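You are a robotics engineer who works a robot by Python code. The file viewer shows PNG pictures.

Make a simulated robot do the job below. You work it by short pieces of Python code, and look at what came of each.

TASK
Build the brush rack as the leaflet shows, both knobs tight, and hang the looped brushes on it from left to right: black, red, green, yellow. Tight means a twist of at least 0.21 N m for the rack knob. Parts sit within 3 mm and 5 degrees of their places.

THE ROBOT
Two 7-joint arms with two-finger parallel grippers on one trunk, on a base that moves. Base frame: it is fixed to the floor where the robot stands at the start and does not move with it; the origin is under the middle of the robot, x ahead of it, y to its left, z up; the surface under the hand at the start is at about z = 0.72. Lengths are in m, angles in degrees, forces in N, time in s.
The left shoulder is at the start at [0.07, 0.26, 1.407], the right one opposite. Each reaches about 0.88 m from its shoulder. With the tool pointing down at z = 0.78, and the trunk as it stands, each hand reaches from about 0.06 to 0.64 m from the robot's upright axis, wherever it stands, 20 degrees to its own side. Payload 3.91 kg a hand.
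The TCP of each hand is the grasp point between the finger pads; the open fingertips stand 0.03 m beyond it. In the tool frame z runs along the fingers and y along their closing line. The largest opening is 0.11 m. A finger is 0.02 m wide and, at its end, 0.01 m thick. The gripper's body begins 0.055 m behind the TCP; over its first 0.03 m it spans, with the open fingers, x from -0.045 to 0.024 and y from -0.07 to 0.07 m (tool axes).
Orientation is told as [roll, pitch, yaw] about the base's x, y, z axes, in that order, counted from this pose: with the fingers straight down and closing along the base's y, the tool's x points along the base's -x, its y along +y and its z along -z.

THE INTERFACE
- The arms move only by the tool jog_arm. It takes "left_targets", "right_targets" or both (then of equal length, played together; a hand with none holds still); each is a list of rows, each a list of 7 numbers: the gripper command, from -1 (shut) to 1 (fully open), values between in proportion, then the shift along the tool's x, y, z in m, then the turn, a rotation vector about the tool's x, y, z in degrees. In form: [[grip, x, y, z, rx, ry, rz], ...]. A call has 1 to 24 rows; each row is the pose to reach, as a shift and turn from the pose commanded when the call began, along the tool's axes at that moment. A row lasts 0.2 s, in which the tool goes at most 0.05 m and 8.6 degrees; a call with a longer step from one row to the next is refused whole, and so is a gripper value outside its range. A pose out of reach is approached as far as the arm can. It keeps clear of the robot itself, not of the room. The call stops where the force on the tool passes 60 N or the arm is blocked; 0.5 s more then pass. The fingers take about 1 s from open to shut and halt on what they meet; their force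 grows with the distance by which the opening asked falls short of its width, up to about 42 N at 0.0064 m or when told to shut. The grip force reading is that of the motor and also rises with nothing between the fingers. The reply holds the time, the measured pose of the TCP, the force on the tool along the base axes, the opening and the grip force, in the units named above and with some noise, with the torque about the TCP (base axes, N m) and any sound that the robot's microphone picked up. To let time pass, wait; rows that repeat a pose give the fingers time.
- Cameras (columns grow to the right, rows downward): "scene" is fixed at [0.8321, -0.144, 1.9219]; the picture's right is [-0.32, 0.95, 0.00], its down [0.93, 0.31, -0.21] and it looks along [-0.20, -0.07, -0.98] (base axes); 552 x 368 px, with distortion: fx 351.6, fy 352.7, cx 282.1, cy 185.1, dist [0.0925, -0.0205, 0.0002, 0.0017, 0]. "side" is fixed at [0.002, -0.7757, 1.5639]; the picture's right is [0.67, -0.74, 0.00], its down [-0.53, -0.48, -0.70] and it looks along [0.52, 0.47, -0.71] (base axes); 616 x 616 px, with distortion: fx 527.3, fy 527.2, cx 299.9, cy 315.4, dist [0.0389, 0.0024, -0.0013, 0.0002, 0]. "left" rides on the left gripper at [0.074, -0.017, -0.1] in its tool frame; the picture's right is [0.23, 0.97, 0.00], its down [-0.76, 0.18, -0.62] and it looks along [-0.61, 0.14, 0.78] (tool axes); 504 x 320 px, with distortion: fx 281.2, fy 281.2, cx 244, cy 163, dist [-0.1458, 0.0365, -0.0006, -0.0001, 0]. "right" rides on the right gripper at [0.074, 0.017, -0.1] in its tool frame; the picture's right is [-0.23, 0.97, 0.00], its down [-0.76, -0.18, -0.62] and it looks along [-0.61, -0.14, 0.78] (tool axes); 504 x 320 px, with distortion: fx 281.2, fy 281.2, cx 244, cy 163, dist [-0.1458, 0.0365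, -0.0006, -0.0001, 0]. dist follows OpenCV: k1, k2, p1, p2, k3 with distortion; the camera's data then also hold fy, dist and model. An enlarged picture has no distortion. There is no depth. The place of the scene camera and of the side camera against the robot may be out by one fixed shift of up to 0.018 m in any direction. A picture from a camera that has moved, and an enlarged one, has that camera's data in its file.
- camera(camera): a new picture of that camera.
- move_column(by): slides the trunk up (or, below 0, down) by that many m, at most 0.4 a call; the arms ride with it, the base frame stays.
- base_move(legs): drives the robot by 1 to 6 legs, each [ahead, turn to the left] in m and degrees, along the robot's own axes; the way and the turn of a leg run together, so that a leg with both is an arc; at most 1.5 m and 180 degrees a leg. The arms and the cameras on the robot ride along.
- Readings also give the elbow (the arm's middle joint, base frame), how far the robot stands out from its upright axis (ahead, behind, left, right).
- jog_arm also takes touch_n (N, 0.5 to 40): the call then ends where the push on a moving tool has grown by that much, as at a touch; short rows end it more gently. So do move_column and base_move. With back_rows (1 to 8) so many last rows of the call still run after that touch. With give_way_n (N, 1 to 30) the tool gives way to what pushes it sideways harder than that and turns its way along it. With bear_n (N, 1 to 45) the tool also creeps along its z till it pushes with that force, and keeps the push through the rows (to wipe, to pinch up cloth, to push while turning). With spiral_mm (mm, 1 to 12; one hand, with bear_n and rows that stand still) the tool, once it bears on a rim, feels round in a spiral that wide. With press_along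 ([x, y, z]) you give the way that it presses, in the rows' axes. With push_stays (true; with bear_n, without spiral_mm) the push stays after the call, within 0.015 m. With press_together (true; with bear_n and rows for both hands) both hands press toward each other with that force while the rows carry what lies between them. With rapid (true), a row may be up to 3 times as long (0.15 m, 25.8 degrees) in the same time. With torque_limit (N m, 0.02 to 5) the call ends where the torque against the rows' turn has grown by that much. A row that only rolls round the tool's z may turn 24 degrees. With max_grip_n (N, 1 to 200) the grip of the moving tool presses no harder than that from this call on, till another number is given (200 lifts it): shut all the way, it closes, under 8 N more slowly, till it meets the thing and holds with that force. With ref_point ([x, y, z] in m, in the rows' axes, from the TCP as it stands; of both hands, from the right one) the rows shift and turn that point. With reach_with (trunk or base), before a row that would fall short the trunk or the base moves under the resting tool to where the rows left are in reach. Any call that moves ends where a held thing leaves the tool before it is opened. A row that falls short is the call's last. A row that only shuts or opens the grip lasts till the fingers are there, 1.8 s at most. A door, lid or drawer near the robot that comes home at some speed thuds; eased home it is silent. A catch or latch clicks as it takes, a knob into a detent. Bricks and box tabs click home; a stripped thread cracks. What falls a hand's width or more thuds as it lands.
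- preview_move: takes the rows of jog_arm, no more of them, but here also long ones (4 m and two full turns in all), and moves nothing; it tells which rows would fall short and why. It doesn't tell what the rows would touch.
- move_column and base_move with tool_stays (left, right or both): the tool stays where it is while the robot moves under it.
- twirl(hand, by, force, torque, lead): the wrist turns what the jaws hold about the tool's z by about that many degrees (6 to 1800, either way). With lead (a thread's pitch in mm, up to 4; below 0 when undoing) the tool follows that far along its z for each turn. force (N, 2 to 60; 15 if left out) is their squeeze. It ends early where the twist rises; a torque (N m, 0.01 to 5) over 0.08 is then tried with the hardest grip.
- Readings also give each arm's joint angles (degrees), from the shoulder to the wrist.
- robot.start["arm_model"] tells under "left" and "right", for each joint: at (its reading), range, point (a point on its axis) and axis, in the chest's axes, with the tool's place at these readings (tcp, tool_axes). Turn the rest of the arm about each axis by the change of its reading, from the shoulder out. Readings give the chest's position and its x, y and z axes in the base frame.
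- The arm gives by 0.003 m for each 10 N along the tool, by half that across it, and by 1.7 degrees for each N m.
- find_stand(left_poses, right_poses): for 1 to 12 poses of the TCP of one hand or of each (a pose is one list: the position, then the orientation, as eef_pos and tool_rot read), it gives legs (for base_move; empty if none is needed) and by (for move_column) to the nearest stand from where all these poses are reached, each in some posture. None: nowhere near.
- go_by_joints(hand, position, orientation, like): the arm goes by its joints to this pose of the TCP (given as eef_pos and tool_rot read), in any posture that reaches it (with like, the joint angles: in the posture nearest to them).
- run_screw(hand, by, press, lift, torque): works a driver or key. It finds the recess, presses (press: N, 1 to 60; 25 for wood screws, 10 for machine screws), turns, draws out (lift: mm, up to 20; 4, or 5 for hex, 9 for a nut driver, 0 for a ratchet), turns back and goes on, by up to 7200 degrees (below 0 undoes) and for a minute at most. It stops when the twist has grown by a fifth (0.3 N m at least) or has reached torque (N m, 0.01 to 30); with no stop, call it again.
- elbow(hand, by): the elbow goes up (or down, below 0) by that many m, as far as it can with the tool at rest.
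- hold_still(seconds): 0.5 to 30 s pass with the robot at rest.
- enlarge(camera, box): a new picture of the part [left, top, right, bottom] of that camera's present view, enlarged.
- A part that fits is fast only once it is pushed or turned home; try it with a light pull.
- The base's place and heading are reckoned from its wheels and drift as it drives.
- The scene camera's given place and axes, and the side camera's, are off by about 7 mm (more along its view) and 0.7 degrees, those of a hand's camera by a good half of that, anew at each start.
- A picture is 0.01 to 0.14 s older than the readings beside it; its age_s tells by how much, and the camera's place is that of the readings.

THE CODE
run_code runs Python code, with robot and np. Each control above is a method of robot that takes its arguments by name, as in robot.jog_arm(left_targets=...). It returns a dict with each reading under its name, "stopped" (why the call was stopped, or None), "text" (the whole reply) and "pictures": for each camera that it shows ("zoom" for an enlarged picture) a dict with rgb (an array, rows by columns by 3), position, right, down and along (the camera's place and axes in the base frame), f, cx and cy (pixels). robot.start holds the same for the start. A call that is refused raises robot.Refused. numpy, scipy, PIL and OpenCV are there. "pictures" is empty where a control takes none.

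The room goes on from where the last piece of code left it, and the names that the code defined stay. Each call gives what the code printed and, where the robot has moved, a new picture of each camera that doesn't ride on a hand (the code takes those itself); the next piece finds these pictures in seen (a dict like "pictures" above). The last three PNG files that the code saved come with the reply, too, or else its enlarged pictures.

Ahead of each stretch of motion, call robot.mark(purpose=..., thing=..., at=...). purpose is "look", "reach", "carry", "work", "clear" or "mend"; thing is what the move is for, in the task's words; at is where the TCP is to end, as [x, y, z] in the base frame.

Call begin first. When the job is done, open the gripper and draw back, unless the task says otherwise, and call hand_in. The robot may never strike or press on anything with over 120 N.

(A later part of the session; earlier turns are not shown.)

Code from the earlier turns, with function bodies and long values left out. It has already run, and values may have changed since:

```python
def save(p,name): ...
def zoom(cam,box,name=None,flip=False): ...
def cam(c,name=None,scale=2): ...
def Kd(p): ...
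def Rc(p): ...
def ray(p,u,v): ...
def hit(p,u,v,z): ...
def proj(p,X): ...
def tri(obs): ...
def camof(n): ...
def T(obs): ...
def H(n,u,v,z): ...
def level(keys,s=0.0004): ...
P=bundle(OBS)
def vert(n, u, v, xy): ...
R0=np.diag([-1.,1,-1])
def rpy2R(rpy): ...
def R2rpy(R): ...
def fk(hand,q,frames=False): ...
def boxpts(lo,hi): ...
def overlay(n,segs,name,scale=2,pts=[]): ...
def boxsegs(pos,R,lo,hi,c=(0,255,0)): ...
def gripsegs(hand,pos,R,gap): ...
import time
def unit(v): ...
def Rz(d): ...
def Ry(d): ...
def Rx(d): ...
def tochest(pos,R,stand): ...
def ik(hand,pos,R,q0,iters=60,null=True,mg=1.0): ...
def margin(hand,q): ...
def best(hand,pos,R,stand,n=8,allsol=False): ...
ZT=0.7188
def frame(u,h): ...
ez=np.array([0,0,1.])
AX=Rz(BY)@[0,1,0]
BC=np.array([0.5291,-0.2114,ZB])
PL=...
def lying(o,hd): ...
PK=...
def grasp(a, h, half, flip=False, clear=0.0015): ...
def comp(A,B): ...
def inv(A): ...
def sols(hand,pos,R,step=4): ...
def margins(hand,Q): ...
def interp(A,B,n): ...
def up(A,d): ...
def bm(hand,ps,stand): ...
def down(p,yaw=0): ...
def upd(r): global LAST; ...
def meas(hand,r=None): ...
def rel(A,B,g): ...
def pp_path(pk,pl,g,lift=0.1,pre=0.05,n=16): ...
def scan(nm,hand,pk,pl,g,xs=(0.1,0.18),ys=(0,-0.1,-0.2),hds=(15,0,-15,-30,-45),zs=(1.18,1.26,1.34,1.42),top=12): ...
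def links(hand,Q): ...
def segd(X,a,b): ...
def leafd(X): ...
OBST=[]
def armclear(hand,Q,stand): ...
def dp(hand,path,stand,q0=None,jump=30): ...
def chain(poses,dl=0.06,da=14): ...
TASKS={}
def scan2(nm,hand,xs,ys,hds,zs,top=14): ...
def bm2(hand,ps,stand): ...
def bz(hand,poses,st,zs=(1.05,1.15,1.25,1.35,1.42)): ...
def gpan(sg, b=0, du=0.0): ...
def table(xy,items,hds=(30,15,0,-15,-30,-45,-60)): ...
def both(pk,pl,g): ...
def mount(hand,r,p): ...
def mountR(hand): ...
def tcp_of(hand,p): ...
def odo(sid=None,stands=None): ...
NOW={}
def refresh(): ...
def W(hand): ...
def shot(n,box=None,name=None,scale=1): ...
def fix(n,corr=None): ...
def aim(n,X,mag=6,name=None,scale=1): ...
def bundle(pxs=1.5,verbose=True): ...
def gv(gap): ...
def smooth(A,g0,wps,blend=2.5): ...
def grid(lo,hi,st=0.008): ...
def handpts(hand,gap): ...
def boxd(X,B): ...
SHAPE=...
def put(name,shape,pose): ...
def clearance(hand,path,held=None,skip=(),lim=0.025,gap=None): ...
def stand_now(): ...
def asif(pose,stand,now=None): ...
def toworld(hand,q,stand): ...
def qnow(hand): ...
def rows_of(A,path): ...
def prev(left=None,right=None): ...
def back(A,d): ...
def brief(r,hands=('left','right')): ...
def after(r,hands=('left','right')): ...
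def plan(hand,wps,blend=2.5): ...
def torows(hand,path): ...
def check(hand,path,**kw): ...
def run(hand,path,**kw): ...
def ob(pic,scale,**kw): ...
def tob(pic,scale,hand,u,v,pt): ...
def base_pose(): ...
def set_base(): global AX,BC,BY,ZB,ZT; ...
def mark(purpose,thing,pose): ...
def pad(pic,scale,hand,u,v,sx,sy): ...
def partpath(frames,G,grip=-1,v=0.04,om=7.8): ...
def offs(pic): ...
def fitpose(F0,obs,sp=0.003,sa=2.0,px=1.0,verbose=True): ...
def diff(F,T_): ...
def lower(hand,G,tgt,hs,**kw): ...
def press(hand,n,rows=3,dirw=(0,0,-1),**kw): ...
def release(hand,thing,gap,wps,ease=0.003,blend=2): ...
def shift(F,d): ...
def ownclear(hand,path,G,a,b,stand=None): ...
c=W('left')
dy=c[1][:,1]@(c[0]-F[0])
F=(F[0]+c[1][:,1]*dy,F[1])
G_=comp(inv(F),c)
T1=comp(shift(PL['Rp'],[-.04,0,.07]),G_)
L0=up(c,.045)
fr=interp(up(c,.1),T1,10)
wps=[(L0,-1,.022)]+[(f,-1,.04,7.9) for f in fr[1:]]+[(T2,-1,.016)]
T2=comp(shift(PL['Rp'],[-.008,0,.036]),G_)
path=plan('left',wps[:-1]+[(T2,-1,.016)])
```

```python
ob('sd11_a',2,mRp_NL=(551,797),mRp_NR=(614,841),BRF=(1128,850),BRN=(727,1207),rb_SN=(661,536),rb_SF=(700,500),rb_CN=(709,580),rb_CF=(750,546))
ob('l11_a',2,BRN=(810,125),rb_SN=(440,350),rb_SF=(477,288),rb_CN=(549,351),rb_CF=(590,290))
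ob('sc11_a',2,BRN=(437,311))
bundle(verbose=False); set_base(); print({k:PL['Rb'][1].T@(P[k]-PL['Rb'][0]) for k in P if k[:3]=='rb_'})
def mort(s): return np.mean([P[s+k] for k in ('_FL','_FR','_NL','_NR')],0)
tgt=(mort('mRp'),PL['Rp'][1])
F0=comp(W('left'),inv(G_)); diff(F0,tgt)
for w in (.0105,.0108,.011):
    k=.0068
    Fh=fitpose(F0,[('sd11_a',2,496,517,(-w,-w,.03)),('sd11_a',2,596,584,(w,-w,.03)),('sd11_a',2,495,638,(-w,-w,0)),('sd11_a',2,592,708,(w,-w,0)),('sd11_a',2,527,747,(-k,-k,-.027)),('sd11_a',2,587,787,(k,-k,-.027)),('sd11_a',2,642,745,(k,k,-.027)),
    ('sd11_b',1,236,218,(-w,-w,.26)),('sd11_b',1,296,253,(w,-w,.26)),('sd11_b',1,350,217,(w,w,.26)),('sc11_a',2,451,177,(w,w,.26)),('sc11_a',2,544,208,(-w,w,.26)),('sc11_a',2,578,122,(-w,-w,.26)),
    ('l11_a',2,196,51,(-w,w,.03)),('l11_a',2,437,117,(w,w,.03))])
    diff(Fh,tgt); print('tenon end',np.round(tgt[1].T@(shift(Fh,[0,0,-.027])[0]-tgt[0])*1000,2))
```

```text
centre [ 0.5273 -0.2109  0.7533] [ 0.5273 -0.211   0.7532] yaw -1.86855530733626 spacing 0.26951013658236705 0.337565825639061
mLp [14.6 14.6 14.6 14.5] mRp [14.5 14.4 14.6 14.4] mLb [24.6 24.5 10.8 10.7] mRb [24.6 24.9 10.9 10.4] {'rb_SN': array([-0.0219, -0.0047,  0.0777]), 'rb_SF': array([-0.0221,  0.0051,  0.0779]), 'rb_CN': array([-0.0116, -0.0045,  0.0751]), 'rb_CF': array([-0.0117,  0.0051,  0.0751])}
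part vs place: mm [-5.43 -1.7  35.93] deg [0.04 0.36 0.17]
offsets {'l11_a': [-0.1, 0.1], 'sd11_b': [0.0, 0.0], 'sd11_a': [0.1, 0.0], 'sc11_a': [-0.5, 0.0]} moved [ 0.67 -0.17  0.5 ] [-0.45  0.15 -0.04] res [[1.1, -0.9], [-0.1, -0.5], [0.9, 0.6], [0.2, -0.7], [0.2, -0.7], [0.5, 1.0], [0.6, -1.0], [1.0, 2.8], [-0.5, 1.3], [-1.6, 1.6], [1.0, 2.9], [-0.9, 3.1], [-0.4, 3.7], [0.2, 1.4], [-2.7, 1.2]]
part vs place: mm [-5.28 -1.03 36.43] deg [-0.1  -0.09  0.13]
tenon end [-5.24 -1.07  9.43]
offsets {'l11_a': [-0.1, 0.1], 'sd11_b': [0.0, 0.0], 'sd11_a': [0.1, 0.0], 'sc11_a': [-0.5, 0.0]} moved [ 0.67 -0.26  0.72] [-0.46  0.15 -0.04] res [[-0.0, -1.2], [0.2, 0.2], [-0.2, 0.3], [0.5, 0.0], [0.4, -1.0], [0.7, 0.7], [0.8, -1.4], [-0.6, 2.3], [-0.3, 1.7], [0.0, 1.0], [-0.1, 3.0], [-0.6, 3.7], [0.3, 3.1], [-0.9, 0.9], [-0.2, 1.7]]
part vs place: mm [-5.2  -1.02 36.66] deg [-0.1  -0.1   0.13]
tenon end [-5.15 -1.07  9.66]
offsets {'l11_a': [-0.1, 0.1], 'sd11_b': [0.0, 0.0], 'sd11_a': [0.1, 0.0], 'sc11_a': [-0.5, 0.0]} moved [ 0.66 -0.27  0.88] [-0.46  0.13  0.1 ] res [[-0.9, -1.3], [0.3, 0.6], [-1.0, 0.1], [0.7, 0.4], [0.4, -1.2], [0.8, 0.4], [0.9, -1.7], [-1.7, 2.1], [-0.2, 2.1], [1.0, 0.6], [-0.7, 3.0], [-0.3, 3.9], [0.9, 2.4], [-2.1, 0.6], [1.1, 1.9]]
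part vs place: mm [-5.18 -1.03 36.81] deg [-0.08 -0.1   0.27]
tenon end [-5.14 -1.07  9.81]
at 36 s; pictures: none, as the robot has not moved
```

```python
w=.0107;k=.0068;HT=.262
Fh=fitpose(F0,[('sd11_a',2,496,517,(-w,-w,.03)),('sd11_a',2,596,584,(w,-w,.03)),('sd11_a',2,495,638,(-w,-w,0)),('sd11_a',2,592,708,(w,-w,0)),('sd11_a',2,527,747,(-k,-k,-.027)),('sd11_a',2,587,787,(k,-k,-.027)),('sd11_a',2,642,745,(k,k,-.027)),
    ('sd11_b',1,236,218,(-w,-w,HT)),('sd11_b',1,296,253,(w,-w,HT)),('sd11_b',1,350,217,(w,w,HT)),('sc11_a',2,451,177,(w,w,HT)),('sc11_a',2,544,208,(-w,w,HT)),('sc11_a',2,578,122,(-w,-w,HT)),
    ('l11_a',2,196,51,(-w,w,.03)),('l11_a',2,437,117,(w,w,.03))]); diff(Fh,tgt)
Fi=inv(Fh); print('stud top',Fi[0]+Fi[1]@T([('sd11_b',295,117),('sc11_a',250,45)])[0],'groove',[np.round((Fi[0]+Fi[1]@H('sc11_a',u/2,v/2,Fh[0][2]+HT))*1000,1) for u,v in [(567,149),(555,180),(546,143),(535,174)]])
G_=comp(inv(Fh),W('left'))
path=[(comp(shift(tgt,d),G_),-1) for d in [(-.003,-.0006,.0355),(-.0007,0,.034),(0,0,.032),(0,0,.03),(0,0,.028),(0,0,.026),(0,0,.022),(0,0,.017),(0,0,.012),(0,0,.007),(0,0,.003),(0,0,0),(0,0,-.002)]]
mark('carry','post',comp(tgt,G_))
r=run('left',path,touch_n=4); diff(comp(W('left'),inv(G_)),tgt)
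aim('sd12_a',PL['Rp'][0]+[0,0.0,0.045],6,'c.png',1)
```

```text
offsets {'l11_a': [-0.1, 0.1], 'sd11_b': [0.0, 0.0], 'sd11_a': [0.1, 0.0], 'sc11_a': [-0.5, 0.0]} moved [ 0.69 -0.14  0.23] [-0.3  -0.03 -0.21] res [[0.1, -0.2], [-0.3, 1.1], [0.0, 0.9], [0.1, 0.6], [0.1, -0.6], [0.4, 1.2], [0.6, -0.8], [-0.2, -0.1], [-0.6, -0.6], [-0.5, -1.1], [-0.9, -0.6], [-1.8, -0.0], [-0.9, -0.1], [-0.2, -0.5], [-0.9, -0.1]]
part vs place: mm [-5.32 -1.01 36.17] deg [ 0.08  0.07 -0.03]
stud top [-0.0003  0.      0.2941] groove [array([-11.1,  -3.9, 262. ]), array([-11.2,   3.7, 262. ]), array([ -6.3,  -3.6, 262. ]), array([ -6.6,   3.9, 262. ])]
t=39.7 stopped=stopped in row 13 (left hand): the force on the tool changed by as much as was asked; the commanded pose now lies on the row's line, as far along as the tool got
 left pos [0.5421, -0.3461, 0.8723] rot [-0.0, -42.0, 178.5] F [-0.7, 0.1, 0.8] T [-0.02, 0.1, 0.0] gap 0.0215 gf 42.1 q [48.7, 47.1, -89.2, 80.7, -59.1, 20.3, -6.3] 
 stand [0.1131, -0.1869, -58.8] 1.4059 {"left joints allow a turn about the tool's z of": [190.0, -190.0], 'stopped in row 13 (left hand)': "the force on the tool changed by as much as was asked; the commanded pose now lies on the row's line, as far along as the tool got"}
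part vs place: mm [ 0.1  -0.31  0.6 ] deg [-0.28 -0.07  0.09]
at 40 s; pictures: scene, side, c.png
```

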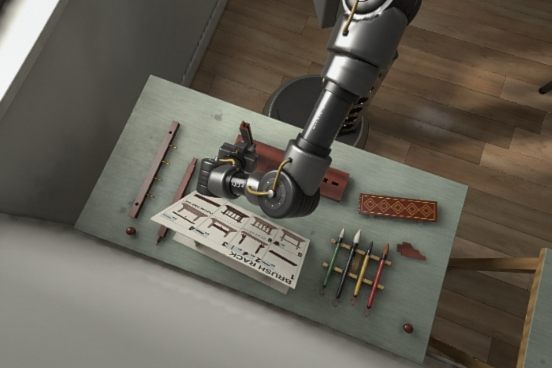

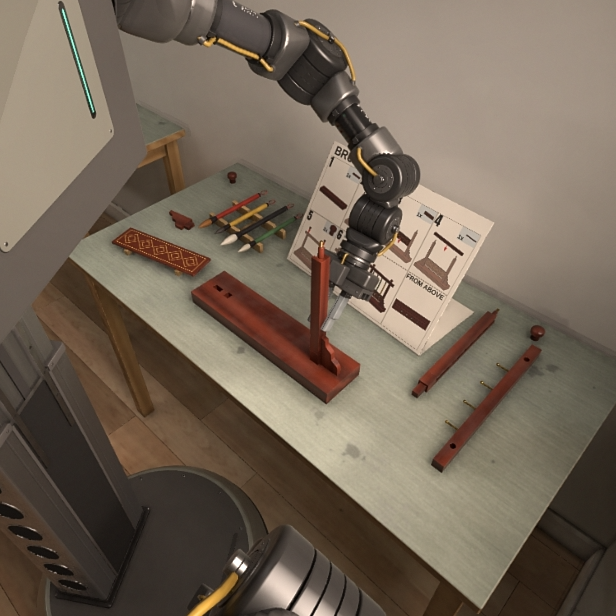

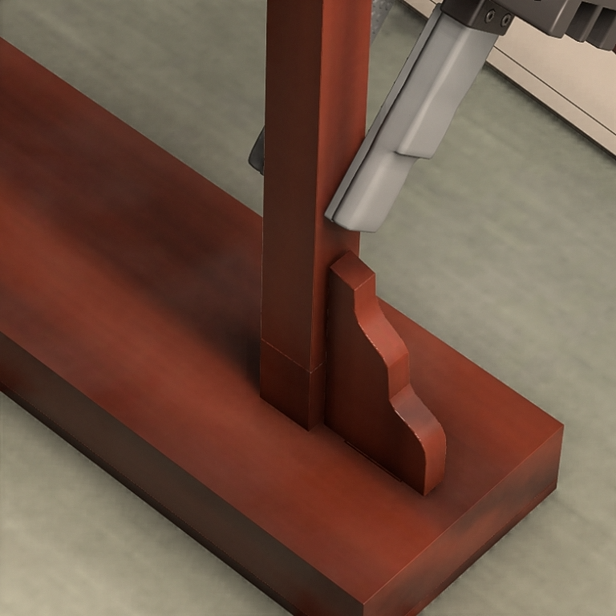

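```python
mark('work','post',W('left'))
r=press('left',20,rows=4); diff(comp(W('left'),inv(G_)),tgt)
c=W('left')
r=run('left',[(up(c,h),-1) for h in (.003,.005,.006,.007,.007,.007)]); diff(comp(W('left'),inv(G_)),tgt)
aim('sd13_a',PL['Rp'][0]+[0,0.0,0.045],6,'c.png',1)
```

```text
t=40.6 stopped=None
 left pos [0.5423, -0.3462, 0.872] rot [-0.2, -42.3, 178.6] F [0.1, 2.3, 22.7] T [0.18, 0.31, -0.04] gap 0.0215 gf 42.1 q [48.9, 46.6, -89.4, 79.3, -59.5, 21.3, -7.0] 
 stand [0.1131, -0.1869, -58.8] 1.4066 {'left_mean force': [-1.14, 0.95, 13.62], 'right_mean force': [-0.23, -0.11, 0.19], "left joints allow a turn about the tool's z of": [190.0, -190.0]}
part vs place: mm [-0.07 -0.75  0.47] deg [-0.61  0.05  0.04]
t=41.9 stopped=None
 left pos [0.542, -0.3457, 0.8716] rot [0.1, -41.8, 178.3] F [-1.0, -0.8, -2.3] T [-0.07, 0.14, 0.0] gap 0.0215 gf 41.6 q [48.7, 47.2, -89.1, 80.8, -59.1, 20.2, -6.3] 
 stand [0.1131, -0.1869, -58.9] 1.4062 {'left_mean force': [-1.3, -0.73, -1.17], 'right_mean force': [-0.18, 0.47, -0.2], "left joints allow a turn about the tool's z of": [190.0, -190.0]}
part vs place: mm [-0.19 -0.04 -0.1 ] deg [-0.11 -0.12 -0.03]
at 42 s; pictures: scene, side, c.png
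```

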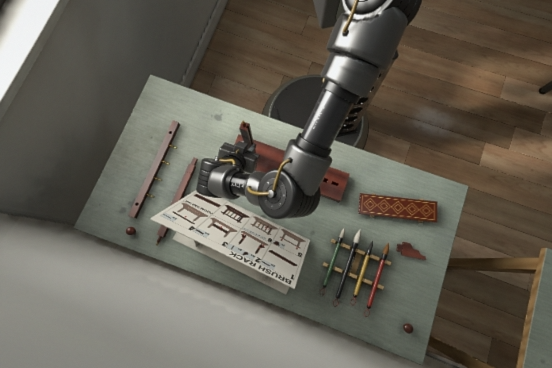

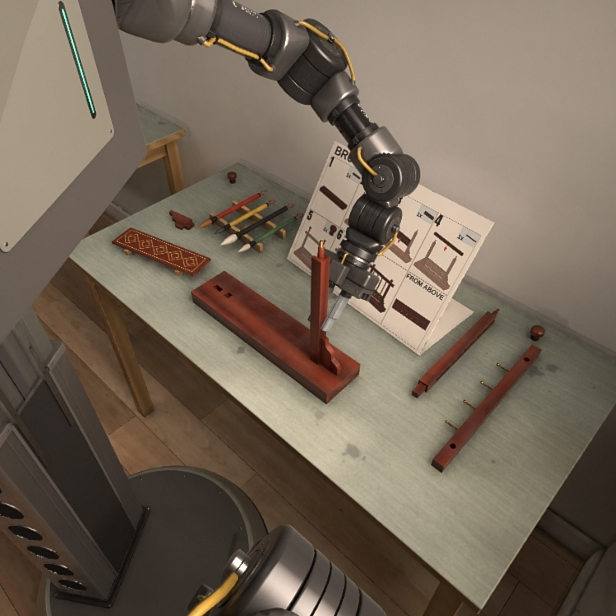

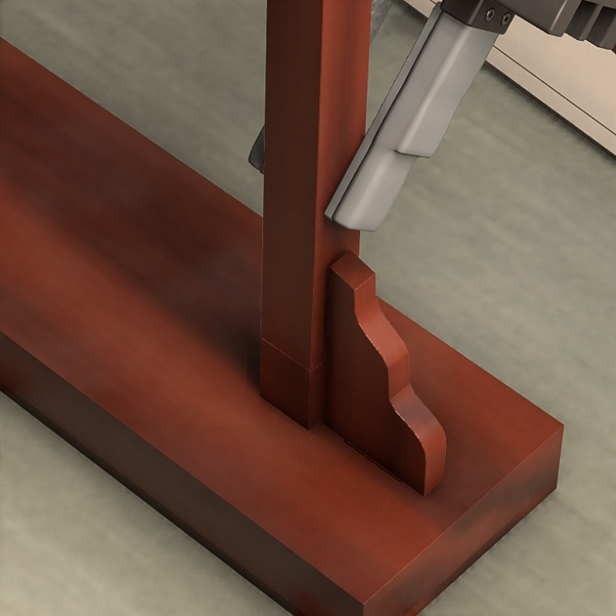

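```python
c=W('left')
r=run('left',[(up(c,h),-1) for h in (.0015,.0015,.0015,.0015)]); diff(comp(W('left'),inv(G_)),tgt)
aim('sd14_a',PL['Rp'][0]+[0,0.0,0.045],6,'c.png',1)
```

```text
t=42.8 stopped=None
 left pos [0.5425, -0.346, 0.874] rot [-0.1, -42.0, 178.5] F [-2.0, -0.5, -1.8] T [0.01, 0.25, -0.01] gap 0.0215 gf 42.5 q [48.8, 47.0, -89.1, 80.5, -59.4, 20.5, -6.3] 
 stand [0.1131, -0.1869, -58.8] 1.4063 {'left_mean force': [-2.15, 0.28, -1.67], 'right_mean force': [-0.12, -0.02, -0.01], "left joints allow a turn about the tool's z of": [190.0, -190.0]}
part vs place: mm [-0.19  0.03  2.4 ] deg [-0.33  0.01 -0.01]
at 43 s; pictures: scene, side, c.png
```

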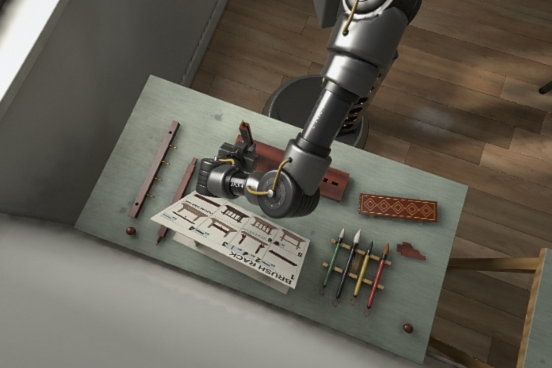

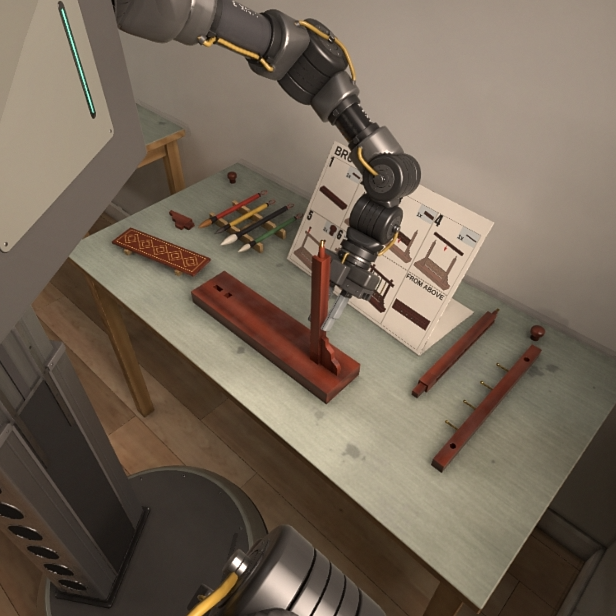

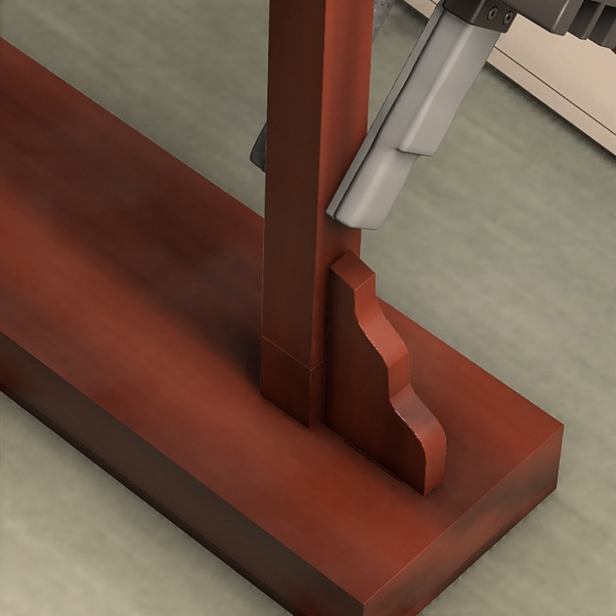

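```python
c=W('left')
mark('carry','post',up(c,-.002))
r=run('left',[((c[0]+[-.0005*k,0,h],c[1]),-1) for k,h in ((1,-.0015),(1,-.003),(1,-.0045))],touch_n=4); diff(comp(W('left'),inv(G_)),tgt)
put('p1','post',PL['Rp'])
c=W('left')
release('left','post',.04,[(back(c,.06),gv(.045),.022)],ease=0)
aim('sd15_a',PL['Rp'][0]+[0,0.0,0.045],6,'c.png',1)
aim('sd15_b',PL['Rp'][0]+[0,0.0,0.27],6,'b.png',1)
aim('sc15_a',PL['Rp'][0]+[0,0.0,0.15],6,'a.png',2)
```

```text
t=44.1 stopped=stopped in row 3 (left hand): the force on the tool changed by as much as was asked; the commanded pose now lies on the row's line, as far along as the tool got
 left pos [0.5423, -0.3465, 0.8724] rot [-0.0, -41.8, 178.4] F [-0.4, 1.1, 0.2] T [0.04, 0.09, 0.0] gap 0.0215 gf 41.7 q [48.7, 47.0, -89.1, 80.6, -59.2, 20.1, -6.2] 
 stand [0.1131, -0.1869, -58.8] 1.4063 {"left joints allow a turn about the tool's z of": [190.0, -190.0], 'stopped in row 3 (left hand)': "the force on the tool changed by as much as was asked; the commanded pose now lies on the row's line, as far along as the tool got"}
part vs place: mm [0.48 0.23 0.73] deg [-0.13 -0.07 -0.07]
t=46.5 stopped=None
 left pos [0.5817, -0.3466, 0.9174] rot [0.0, -41.7, 178.5] F [0.2, 1.0, 0.2] T [-0.01, -0.01, -0.02] gap 0.0504 gf 0.0 q [54.1, 51.0, -88.3, 81.7, -64.9, 23.8, -7.5] 
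 stand [0.1131, -0.1869, -58.8] 1.4063 {"left joints allow a turn about the tool's z of": [180.0, -180.0]}
at 46 s; pictures: scene, side, c.png, b.png, a.png
```

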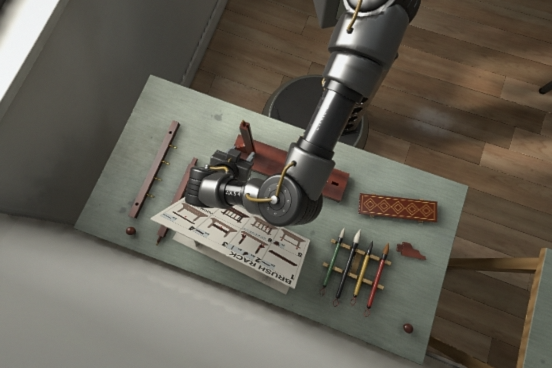

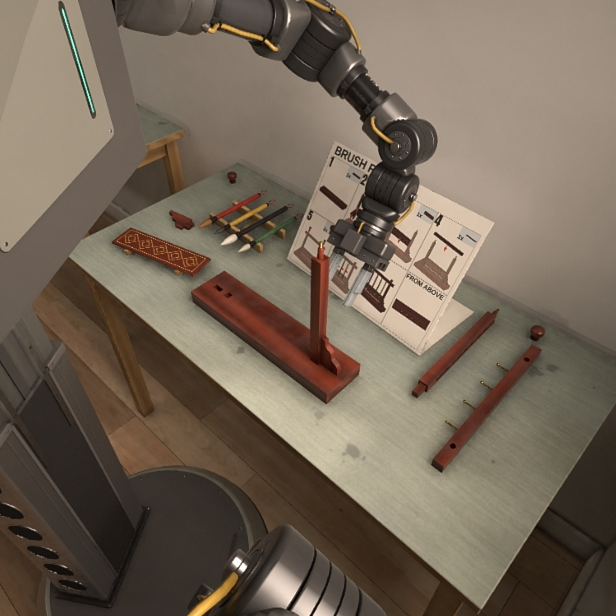

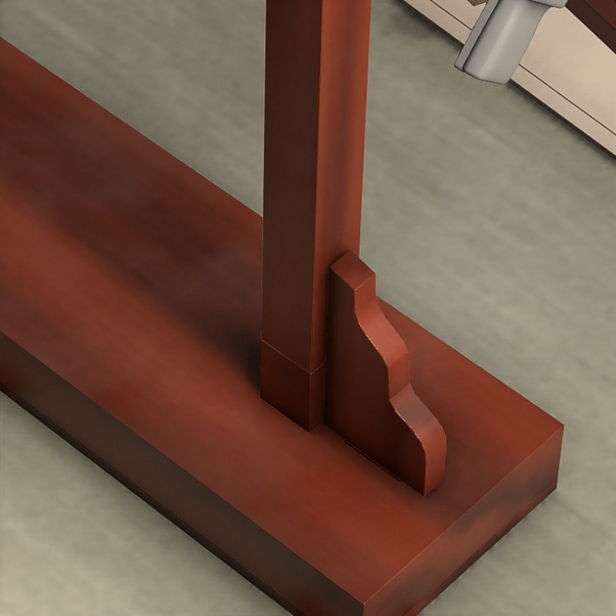

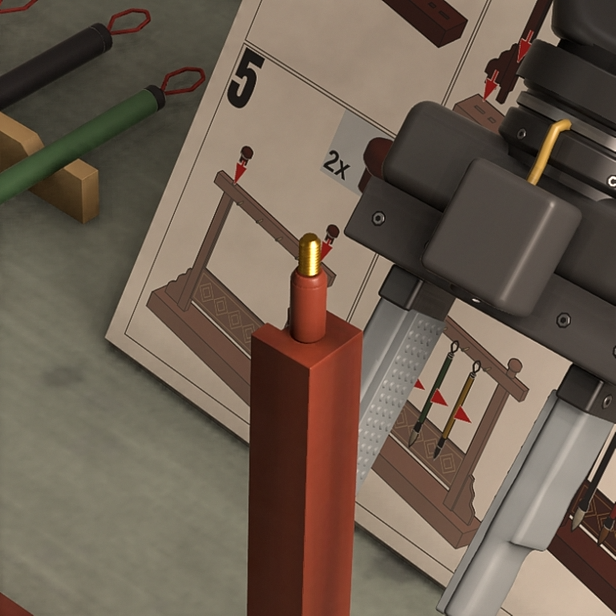

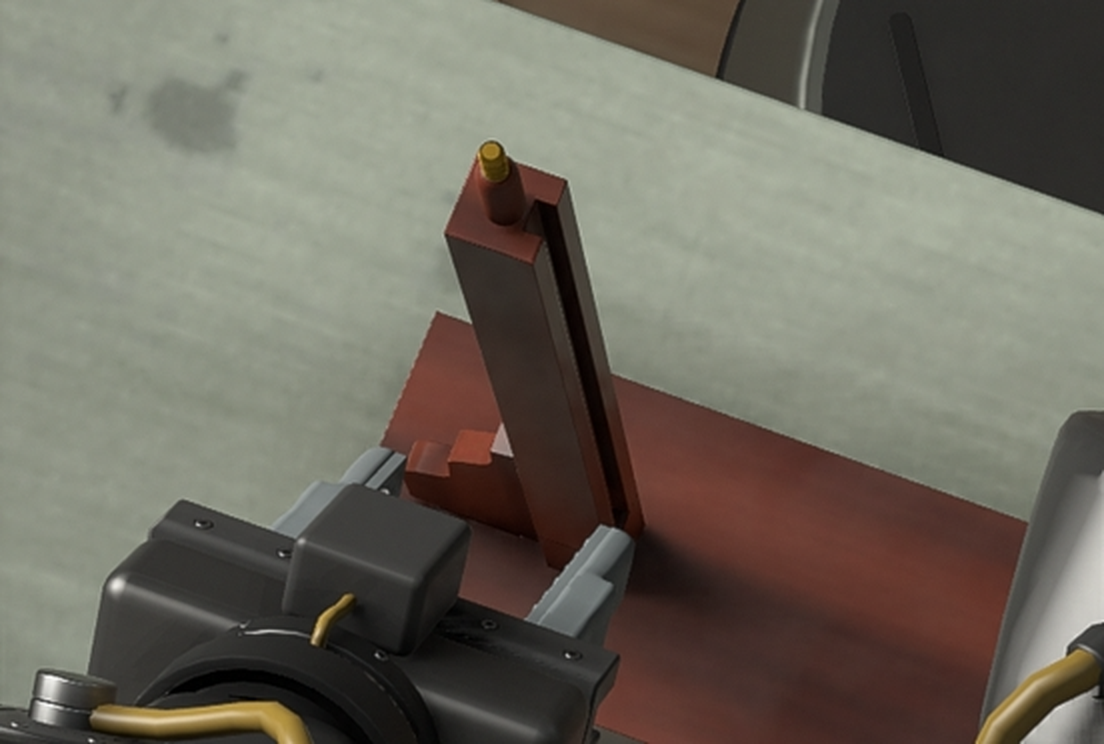

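```python
print('right post top',PL['Rp'][1].T@(T([('sd15_b',310,237),('sc15_a',245,75)])[0]-mort('mRp')))
SHAPE['post']=[([-.0107,-.0107,0],[.0107,.0107,.262]),([-.0068,-.0068,-.027],[.0068,.0068,0]),([-.005,-.005,.262],[.005,.005,.294])]; put('p1','post',PL['Rp'])
PL['bar']=(BC+[0,0,.262],frame(AX,ez))
OBST[:]=[(PL['Rp'][0],PL['Rp'][0]+[0,0,.29],0.016)]
PK['bB']=lying([0.6664,0.2320,ZT+.005],97.8)
gB=grasp(45,.0065,.005,True,clear=.0013)
TASKS['bB>Lb']=pp_path('bB','Lb',gB,n=16)
g2=grasp(-8,.095,.0107,clear=.003); A,B=both('p2','Lp',g2)
TASKS['p2>Lp']=chain([A,up(A,.1),(np.array([.56,-.52,.88]),interp(A,B,3)[0][1]),(np.array([.42,-.36,.93]),interp(A,B,3)[1][1]),(np.array([.46,-.16,.92]),B[1]),up(B,.04),B],.04,9)
gP=gpan(1,42); A,B=both('pan','pan',gP); TASKS['pan']=chain([A,up(A,.08),(up(B,.28)[0]+[-.04,.1,0],B[1]),up(B,.25),B],.04,9)
t0=time.time()
for xy in [(0.06,-0.02),(0.06,-0.08),(0.11,-0.02),(0.11,-0.08),(0.15,-0.04),(0.15,-0.1)]:
    print(xy)
    for nm,hand in [('bB>Lb','left'),('p2>Lp','right'),('pan','left'),('bar0','right')]:
        path=TASKS[nm]; row=[]
        for hd in (10,0,-10,-20,-30):
            vs=[(dp(hand,path,xy+(hd,z),jump=35)[0],z) for z in (1.2,1.27,1.34,1.41) if min(bm(hand,path[0],xy+(hd,z)),bm(hand,path[-1],xy+(hd,z)))>6]
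            row.append('%3d@%.2f'%max(vs) if vs else '    -   ')
        print('  %-6s'%nm,*row)
print(time.time()-t0)
```

```text
right post top [ 0.0006 -0.0006  0.294 ]
(0.06, -0.02)
  bB>Lb   -1@1.20   1@1.27  25@1.34  19@1.34  15@1.34
  p2>Lp   -1@1.27  -1@1.20     -        -        -   
  pan     14@1.27  13@1.34   1@1.41  14@1.41  -1@1.41
  bar0       -        -        -        -        -   
(0.06, -0.08)
  bB>Lb    0@1.20   2@1.27  -1@1.27  21@1.34  16@1.34
  p2>Lp   -1@1.34  -1@1.27  -1@1.20     -        -   
  pan     16@1.34  10@1.41  17@1.41  -1@1.41  -1@1.41
  bar0    -1@1.27  -1@1.20     -        -        -   
(0.11, -0.02)
  bB>Lb    1@1.27  24@1.34  16@1.34  22@1.41  17@1.41
  p2>Lp   -1@1.34  -1@1.27  -1@1.20     -        -   
  pan      7@1.34  -1@1.34   9@1.41  -1@1.41  -1@1.41
  bar0       -        -        -        -        -   
(0.11, -0.08)
  bB>Lb   -1@1.27  21@1.34  19@1.34  13@1.34   9@1.41
  p2>Lp   -1@1.34  -1@1.34  -1@1.27  -1@1.20     -   
  pan     -1@1.34  14@1.41  -1@1.41  -1@1.41  -1@1.41
  bar0       -      7@1.20  -1@1.20     -        -   
(0.15, -0.04)
  bB>Lb   18@1.34  17@1.34  17@1.41  17@1.41  12@1.41
  p2>Lp   -1@1.34  -1@1.34  11@1.34  -1@1.27     -   
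  pan     -1@1.34   9@1.41  -1@1.41  -1@1.41  -1@1.41
  bar0       -        -     13@1.20     -        -   
(0.15, -0.1)
  bB>Lb   -1@1.27  19@1.34  13@1.34  12@1.41   4@1.41
  p2>Lp   -1@1.34  -1@1.27  -1@1.27  -1@1.27  -1@1.20
  pan     15@1.41  -1@1.41  -1@1.41  -1@1.41  -1@1.41
  bar0       -        -     18@1.27  -1@1.20     -   
10.034491777420044
at 46 s; pictures: none, as the robot has not moved
```

```python
def short(t):
    import re
    if t.startswith('every'): return 'OK'
    m=re.findall(r'(left|right) hand would fall short: row ([\d, ]+) \(row \d+: ([^;]*); short by ([\d.]+) m and ([\d.]+)',t)
    return ' | '.join('%s r%s %s %sm %sd'%(a[0],b.replace(' ',''),c.replace(' (1 is at the shoulder)','').replace("the arm would meet the robot's ",''),d,e) for a,b,c,d,e in m) or t
def robotframe(pose,now=None):
    now=now or stand_now(); return comp((np.array([now[0],now[1],0]),Rz(now[2])),pose)
parkL=robotframe((np.array([0.42,0.42,0.98]),NOW['left'][1]*0+Rz(-stand_now()[2])@NOW['left'][1]))
print(short(prev(left=[parkL])))
A,B=both('p2','Lp',g2)
Ru=B[1]
def p2way(A,B):
    return [back(A,.07),A,up(A,.09),(np.array([.58,-.53,.90]),Rz(15)@Ry(-50)@R0),(np.array([.45,-.42,.92]),Rz(30)@Ru),(np.array([.45,-.25,.92]),Rz(25)@Ru),shift_w(up(B,.05),[-.02,-.04,0]),B]
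def shift_w(A,d): return A[0]+np.array(d,float),A[1]
t0=time.time()
for xy in [(0.06,-0.02),(0.06,-0.08),(0.11,0.0),(0.11,-0.05),(0.11,-0.1),(0.15,-0.04)]:
    for hd in (15,0,-15):
        print(xy,hd,[ (z,short(prev(left=[parkL],right=[NOW['right']]+[asif(p,xy+(hd,z)) for p in p2way(A,B)]))) for z in (1.25,1.33)])
print(time.time()-t0)
```

```text
OK
(0.06, -0.02) 15 [(1.25, 'OK'), (1.33, 'OK')]
(0.06, -0.02) 0 [(1.25, 'OK'), (1.33, 'r r3,4 joint 3 at its end 0.066m 0.0d')]
(0.06, -0.02) -15 [(1.25, 'r r2,3,4 joint 3 at its end 0.032m 1.0d'), (1.33, 'r r2,3,4,5,9 joint 3 at its end 0.058m 2.0d')]
(0.06, -0.08) 15 [(1.25, 'OK'), (1.33, 'OK')]
(0.06, -0.08) 0 [(1.25, 'OK'), (1.33, 'r r3,9 joint 3 at its end 0.034m 0.0d')]
(0.06, -0.08) -15 [(1.25, 'r r2,3,4,9 joint 3 at its end 0.014m 1.0d'), (1.33, 'r r2,3,4,9 joint 3 at its end 0.041m 2.0d')]
(0.11, 0.0) 15 [(1.25, 'r r6,7,8,9 joint 2, 3 at its end 0.054m 15.0d'), (1.33, 'OK')]
(0.11, 0.0) 0 [(1.25, 'OK'), (1.33, 'r r3 joint 3 at its end 0.011m 0.0d')]
(0.11, 0.0) -15 [(1.25, 'r r3,4 joint 3 at its end 0.056m 0.0d'), (1.33, 'r r2,3,4 joint 3 at its end 0.023m 1.0d')]
(0.11, -0.05) 15 [(1.25, 'OK'), (1.33, 'OK')]
(0.11, -0.05) 0 [(1.25, 'OK'), (1.33, 'OK')]
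(0.11, -0.05) -15 [(1.25, 'r r3 joint 3 at its end 0.018m 0.0d'), (1.33, 'r r2,3,4,9 joint 3 at its end 0.007m 0.0d')]
(0.11, -0.1) 15 [(1.25, 'OK'), (1.33, 'r r9 body 0.022m 0.0d')]
(0.11, -0.1) 0 [(1.25, 'OK'), (1.33, 'r r9 body 0.045m 0.0d')]
(0.11, -0.1) -15 [(1.25, 'r r9 body 0.033m 0.0d'), (1.33, 'r r3,4,9 joint 3 at its end 0.057m 0.0d')]
(0.15, -0.04) 15 [(1.25, 'r r6,7,8,9 joint 2, 3 at its end 0.087m 25.0d'), (1.33, 'OK')]
(0.15, -0.04) 0 [(1.25, 'OK'), (1.33, 'OK')]
(0.15, -0.04) -15 [(1.25, 'OK'), (1.33, 'r r3 joint 3 at its end 0.027m 0.0d')]
8.54668402671814
at 46 s; pictures: scene, side
```

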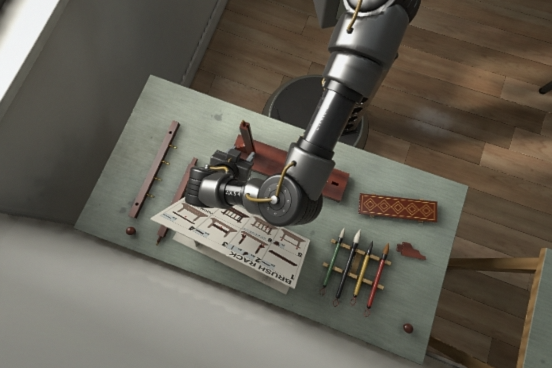

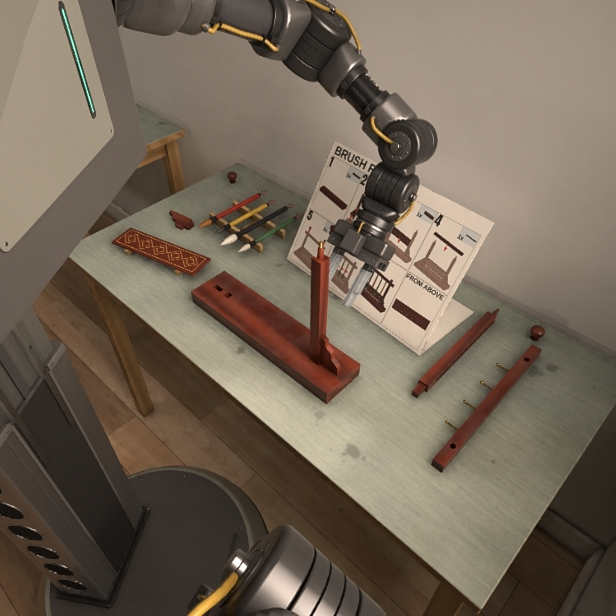

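```python
for xy in [(0.113,-0.187),(0.07,-0.12),(0.05,-0.085)]:
    for hd in (30,20,10,0):
        print(xy,hd,[ (z,short(prev(left=[parkL],right=[NOW['right']]+[asif(p,xy+(hd,z)) for p in p2way(A,B)]))) for z in (1.17,1.25,1.33)])
Ab,Bb=both('bB','Lb',gB)
def bBway(): return [back(Ab,.07),Ab,up(Ab,.08)]+[comp(p,gB) for p in interp(up(PK['bB'],.08),up(PL['Lb'],.06),3)]+[Bb]
for xy in [(0.113,-0.187),(0.07,-0.12),(0.05,-0.085)]:
    for hd in (20,10,0,-10,-20):
        row=[]
        for z in (1.25,1.33):
            ps=[asif(p,xy+(hd,z)) for p in bBway()]
            row.append((z,short(prev(left=interp(NOW['left'],ps[0],3)[:2]+ps))))
        print('bB',xy,hd,row)
```

```text
(0.113, -0.187) 30 [(1.17, 'r r5,6,7,8,9 joint 4 at its end 0.008m 2.0d'), (1.25, 'r r6,8,9 joint 3, 5 at its end 0.162m 48.0d'), (1.33, 'r r8,9 body 0.024m 4.0d')]
(0.113, -0.187) 20 [(1.17, 'r r5,6,7,8,9 joint 4 at its end 0.007m 2.0d'), (1.25, 'r r8,9 body 0.012m 2.0d'), (1.33, 'r r8,9 body 0.024m 4.0d')]
(0.113, -0.187) 10 [(1.17, 'r r6,7,8,9 joint 4 at its end 0.157m 45.0d'), (1.25, 'r r8,9 body 0.012m 2.0d'), (1.33, 'r r8,9 body 0.025m 4.0d')]
(0.113, -0.187) 0 [(1.17, 'r r8,9 body 0.114m 22.0d'), (1.25, 'r r8,9 body 0.023m 4.0d'), (1.33, 'r r8,9 body 0.032m 5.0d')]
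(0.07, -0.12) 30 [(1.17, 'r r6,7,8,9 joint 2, 3 at its end 0.081m 24.0d'), (1.25, 'r r6,7,8,9 joint 2, 3 at its end 0.117m 33.0d'), (1.33, 'r r9 body 0.011m 0.0d')]
(0.07, -0.12) 20 [(1.17, 'r r6,7,8,9 joint 2, 3 at its end 0.063m 18.0d'), (1.25, 'OK'), (1.33, 'r r9 body 0.022m 0.0d')]
(0.07, -0.12) 10 [(1.17, 'OK'), (1.25, 'OK'), (1.33, 'r r9 body 0.045m 0.0d')]
(0.07, -0.12) 0 [(1.17, 'r r9 body 0.022m 0.0d'), (1.25, 'r r9 body 0.033m 0.0d'), (1.33, 'r r3,9 joint 3 at its end 0.006m 0.0d')]
(0.05, -0.085) 30 [(1.17, 'r r6,7,8,9 joint 2, 3 at its end 0.061m 18.0d'), (1.25, 'r r6,7,8,9 joint 2, 3 at its end 0.096m 28.0d'), (1.33, 'OK')]
(0.05, -0.085) 20 [(1.17, 'r r6,7,8,9 joint 2, 3 at its end 0.039m 11.0d'), (1.25, 'OK'), (1.33, 'OK')]
(0.05, -0.085) 10 [(1.17, 'OK'), (1.25, 'OK'), (1.33, 'r r9 body 0.011m 0.0d')]
(0.05, -0.085) 0 [(1.17, 'OK'), (1.25, 'OK'), (1.33, 'r r3,4,9 joint 3 at its end 0.047m 0.0d')]
bB (0.113, -0.187) 20 [(1.25, 'l r3,4,5 the arm is stretched 0.059m 3.0d'), (1.33, 'l r3,4,5,6 the arm is stretched 0.101m 7.0d')]
bB (0.113, -0.187) 10 [(1.25, 'l r3,4,8,9 the arm is stretched 0.007m 1.0d'), (1.33, 'l r3,4,5 the arm is stretched 0.061m 7.0d')]
bB (0.113, -0.187) 0 [(1.25, 'l r8,9 joint 3, 5 at its end 0.035m 13.0d'), (1.33, 'l r3,4,5 the arm is stretched 0.028m 4.0d')]
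bB (0.113, -0.187) -10 [(1.25, 'l r8,9 joint 3, 5 at its end 0.058m 22.0d'), (1.33, 'l r4 the arm is stretched 0.067m 0.0d')]
bB (0.113, -0.187) -20 [(1.25, 'l r8,9 joint 5 at its end 0.082m 32.0d'), (1.33, 'l r8 joint 5, 7 at its end 0.026m 9.0d')]
bB (0.07, -0.12) 20 [(1.25, 'l r3,4,5 the arm is stretched 0.067m 4.0d'), (1.33, 'l r3,4,5,6 the arm is stretched 0.111m 7.0d')]
bB (0.07, -0.12) 10 [(1.25, 'l r3,4 the arm is stretched 0.008m 1.0d'), (1.33, 'l r3,4,5 the arm is stretched 0.065m 7.0d')]
bB (0.07, -0.12) 0 [(1.25, 'OK'), (1.33, 'l r3,4,5 the arm is stretched 0.025m 4.0d')]
bB (0.07, -0.12) -10 [(1.25, 'l r8,9 joint 3, 5 at its end 0.03m 12.0d'), (1.33, 'l r4 the arm is stretched 0.03m 0.0d')]
bB (0.07, -0.12) -20 [(1.25, 'l r8,9 joint 3, 5 at its end 0.057m 21.0d'), (1.33, 'OK')]
bB (0.05, -0.085) 20 [(1.25, 'l r3,4,5 the arm is stretched 0.073m 4.0d'), (1.33, 'l r3,4,5,6 the arm is stretched 0.119m 7.0d')]
bB (0.05, -0.085) 10 [(1.25, 'l r3,4 the arm is stretched 0.011m 1.0d'), (1.33, 'l r3,4,5 the arm is stretched 0.068m 7.0d')]
bB (0.05, -0.085) 0 [(1.25, 'OK'), (1.33, 'l r3,4,5 the arm is stretched 0.026m 4.0d')]
bB (0.05, -0.085) -10 [(1.25, 'l r8,9 joint 3, 5 at its end 0.008m 3.0d'), (1.33, 'l r4 the arm is stretched 0.024m 0.0d')]
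bB (0.05, -0.085) -20 [(1.25, 'l r8,9 joint 3, 5 at its end 0.039m 14.0d'), (1.33, 'OK')]
at 46 s; pictures: scene, side
```

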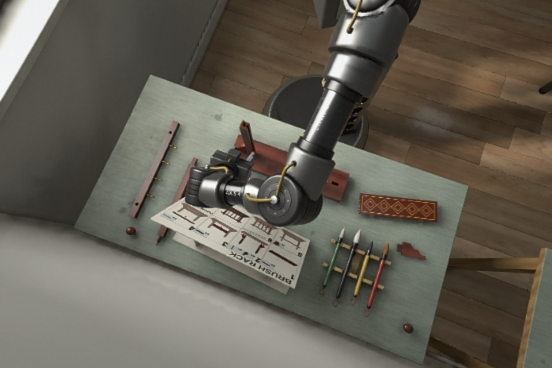

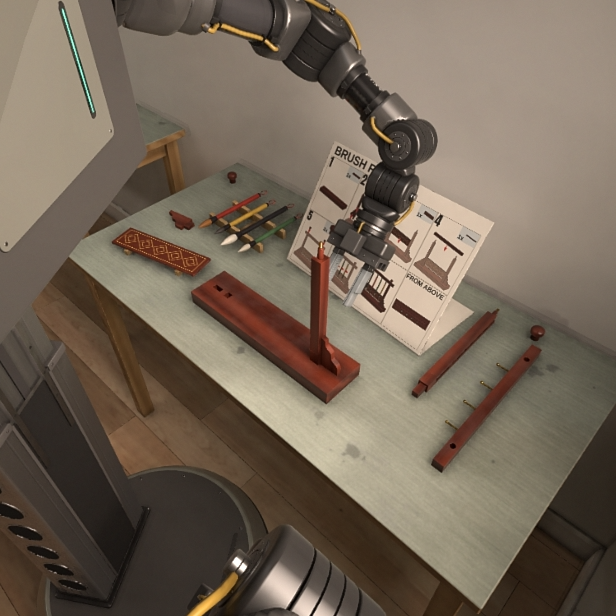

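```python
def panway(g):
    A,B=both('pan','pan',g); T_=shift_w(up(B,.275),[-.03,.05,0]); 
    return [up(A,.06),A,up(A,.08),shift_w(interp(up(A,.2),T_,2)[0],[-.04,0,0]),T_,up(B,.25),B]
t0=time.time()
for xy in [(0.05,-0.085),(0.04,-0.06),(0.08,-0.06),(0.08,-0.03),(0.11,-0.05)]:
  for hd in (5,0,-5):
    for z in (1.24,1.29):
        st=xy+(hd,z); ps=[asif(p,st) for p in bBway()]; pre_=interp(NOW['left'],ps[0],3)[:2]
        a=short(prev(left=pre_+ps)); b=short(prev(left=[parkL],right=[NOW['right']]+[asif(p,st) for p in p2way(A,B)]))
        c_=[short(prev(left=pre_+ps[:1]+[asif(p,st[:3]+(zz,)) for p in panway(gpan(sg,42))])) for sg,zz in ((1,z),(-1,z))]
        print(st,'bB',a,'/ p2',b,'/ pan',c_)
print(time.time()-t0)
```

```text
(0.05, -0.085, 5, 1.24) bB OK / p2 OK / pan ['OK', 'l r8,9,10 joint 4, 5, 7 at its end 0.093m 30.0d']
(0.05, -0.085, 5, 1.29) bB l r3,4,5 the arm is stretched 0.015m 2.0d / p2 OK / pan ['l r3 the arm is stretched 0.015m 2.0d', 'l r3,4,8,9,10 the arm is stretched 0.015m 2.0d']
(0.05, -0.085, 0, 1.24) bB OK / p2 OK / pan ['l r7,8 joint 4 at its end 0.021m 4.0d', 'l r7,8,9,10 joint 4 at its end 0.023m 4.0d']
(0.05, -0.085, 0, 1.29) bB l r4 the arm is stretched 0.036m 0.0d / p2 r r3,9 joint 3 at its end 0.013m 0.0d / pan ['OK', 'l r8,9,10 joint 4, 7 at its end 0.134m 44.0d']
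(0.05, -0.085, -5, 1.24) bB OK / p2 r r3,9 joint 3 at its end 0.012m 0.0d / pan ['l r7,8,9 joint 4 at its end 0.051m 9.0d', 'l r7,8,9,10 joint 4 at its end 0.053m 11.0d']
(0.05, -0.085, -5, 1.29) bB OK / p2 r r3,4,9 joint 3 at its end 0.051m 0.0d / pan ['l r7,8 joint 4 at its end 0.007m 1.0d', 'l r7,8,9,10 joint 4, 7 at its end 0.008m 1.0d']
(0.04, -0.06, 5, 1.24) bB OK / p2 OK / pan ['OK', 'l r8,9,10 joint 7 at its end 0.111m 37.0d']
(0.04, -0.06, 5, 1.29) bB l r3,4,5 the arm is stretched 0.012m 1.0d / p2 r r3 joint 3 at its end 0.009m 0.0d / pan ['l r3 the arm is stretched 0.012m 1.0d', 'l r3,4,8,9,10 the arm is stretched 0.012m 1.0d']
(0.04, -0.06, 0, 1.24) bB OK / p2 OK / pan ['OK', 'l r8,9,10 joint 4, 7 at its end 0.098m 32.0d']
(0.04, -0.06, 0, 1.29) bB l r4 the arm is stretched 0.033m 0.0d / p2 r r3,4 joint 3 at its end 0.044m 0.0d / pan ['OK', 'l r8,9,10 joint 7 at its end 0.169m 56.0d']
(0.04, -0.06, -5, 1.24) bB OK / p2 r r3,4 joint 3 at its end 0.046m 0.0d / pan ['l r7,8 joint 4 at its end 0.04m 7.0d', 'l r7,8,9,10 joint 4 at its end 0.039m 7.0d']
(0.04, -0.06, -5, 1.29) bB OK / p2 r r2,3,4,9 joint 3 at its end 0.007m 0.0d / pan ['OK', 'l r8,9,10 joint 4, 7 at its end 0.138m 44.0d']
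(0.08, -0.06, 5, 1.24) bB l r8 joint 2, 5 at its end 0.005m 2.0d / p2 OK / pan ['l r7,8 joint 4 at its end 0.031m 5.0d', 'l r7,8,9,10 joint 4 at its end 0.029m 5.0d']
(0.08, -0.06, 5, 1.29) bB OK / p2 OK / pan ['OK', 'l r8,9,10 joint 4, 5, 7 at its end 0.137m 45.0d']
(0.08, -0.06, 0, 1.24) bB l r8,9 joint 2, 5 at its end 0.008m 3.0d / p2 OK / pan ['l r7,8,9 joint 4 at its end 0.062m 11.0d', 'l r7,8,9,10 joint 4 at its end 0.063m 13.0d']
(0.08, -0.06, 0, 1.29) bB OK / p2 OK / pan ['l r7,8 joint 4 at its end 0.01m 2.0d', 'l r7,8,9,10 joint 4, 7 at its end 0.011m 2.0d']
(0.08, -0.06, -5, 1.24) bB l r8,9 joint 2, 5 at its end 0.011m 4.0d / p2 OK / pan ['l r7,8,9,10 joint 4 at its end 0.085m 15.0d', 'l r7,8,9,10 joint 4 at its end 0.09m 17.0d']
(0.08, -0.06, -5, 1.29) bB l r8 joint 2, 3, 5 at its end 0.004m 2.0d / p2 r r3 joint 3 at its end 0.013m 0.0d / pan ['l r7,8 joint 4 at its end 0.042m 7.0d', 'l r7,8,9,10 joint 4 at its end 0.043m 9.0d']
(0.08, -0.03, 5, 1.24) bB l r8,9 joint 2, 5 at its end 0.009m 3.0d / p2 OK / pan ['l r7,8 joint 4 at its end 0.018m 3.0d', 'l r7,8,9,10 joint 4 at its end 0.017m 3.0d']
(0.08, -0.03, 5, 1.29) bB OK / p2 OK / pan ['OK', 'l r8,9,10 joint 7 at its end 0.146m 49.0d']
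(0.08, -0.03, 0, 1.24) bB l r8,9 joint 2, 5 at its end 0.011m 4.0d / p2 OK / pan ['l r7,8 joint 4 at its end 0.054m 10.0d', 'l r7,8,9,10 joint 4 at its end 0.057m 11.0d']
(0.08, -0.03, 0, 1.29) bB OK / p2 OK / pan ['OK', 'l r8,9,10 joint 4, 7 at its end 0.149m 50.0d']
(0.08, -0.03, -5, 1.24) bB l r8,9 joint 2, 5 at its end 0.012m 4.0d / p2 OK / pan ['l r7,8,9 joint 4 at its end 0.085m 15.0d', 'l r7,8,9,10 joint 4 at its end 0.086m 17.0d']
(0.08, -0.03, -5, 1.29) bB l r8 joint 2, 5 at its end 0.006m 2.0d / p2 r r3 joint 3 at its end 0.031m 0.0d / pan ['l r7,8 joint 4 at its end 0.033m 5.0d', 'l r7,8,9,10 joint 4 at its end 0.037m 6.0d']
(0.11, -0.05, 5, 1.24) bB l r8,9 joint 2, 5 at its end 0.023m 8.0d / p2 OK / pan ['l r7,8,9 joint 4 at its end 0.07m 13.0d', 'l r7,8,9,10 joint 4 at its end 0.071m 14.0d']
(0.11, -0.05, 5, 1.29) bB l r8,9 joint 2, 5 at its end 0.014m 5.0d / p2 OK / pan ['l r7,8 joint 4 at its end 0.02m 3.0d', 'l r7,8,9,10 joint 4 at its end 0.018m 3.0d']
(0.11, -0.05, 0, 1.24) bB l r8,9 joint 2, 5 at its end 0.025m 9.0d / p2 OK / pan ['l r7,8,9 joint 4 at its end 0.095m 17.0d', 'l r7,8,9,10 joint 4 at its end 0.096m 19.0d']
(0.11, -0.05, 0, 1.29) bB l r8,9 joint 2, 5 at its end 0.018m 6.0d / p2 OK / pan ['l r7,8 joint 4 at its end 0.048m 9.0d', 'l r7,8,9,10 joint 4 at its end 0.048m 10.0d']
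(0.11, -0.05, -5, 1.24) bB l r8,9 joint 2, 5 at its end 0.028m 11.0d / p2 OK / pan ['l r7,8,9,10 joint 4 at its end 0.114m 21.0d', 'l r7,8,9,10 joint 4 at its end 0.12m 24.0d']
(0.11, -0.05, -5, 1.29) bB l r8,9 joint 2, 3, 5 at its end 0.023m 8.0d / p2 OK / pan ['l r7,8,9 joint 4 at its end 0.07m 13.0d', 'l r7,8,9,10 joint 4 at its end 0.073m 14.0d']
27.275654792785645
at 46 s; pictures: scene, side
```

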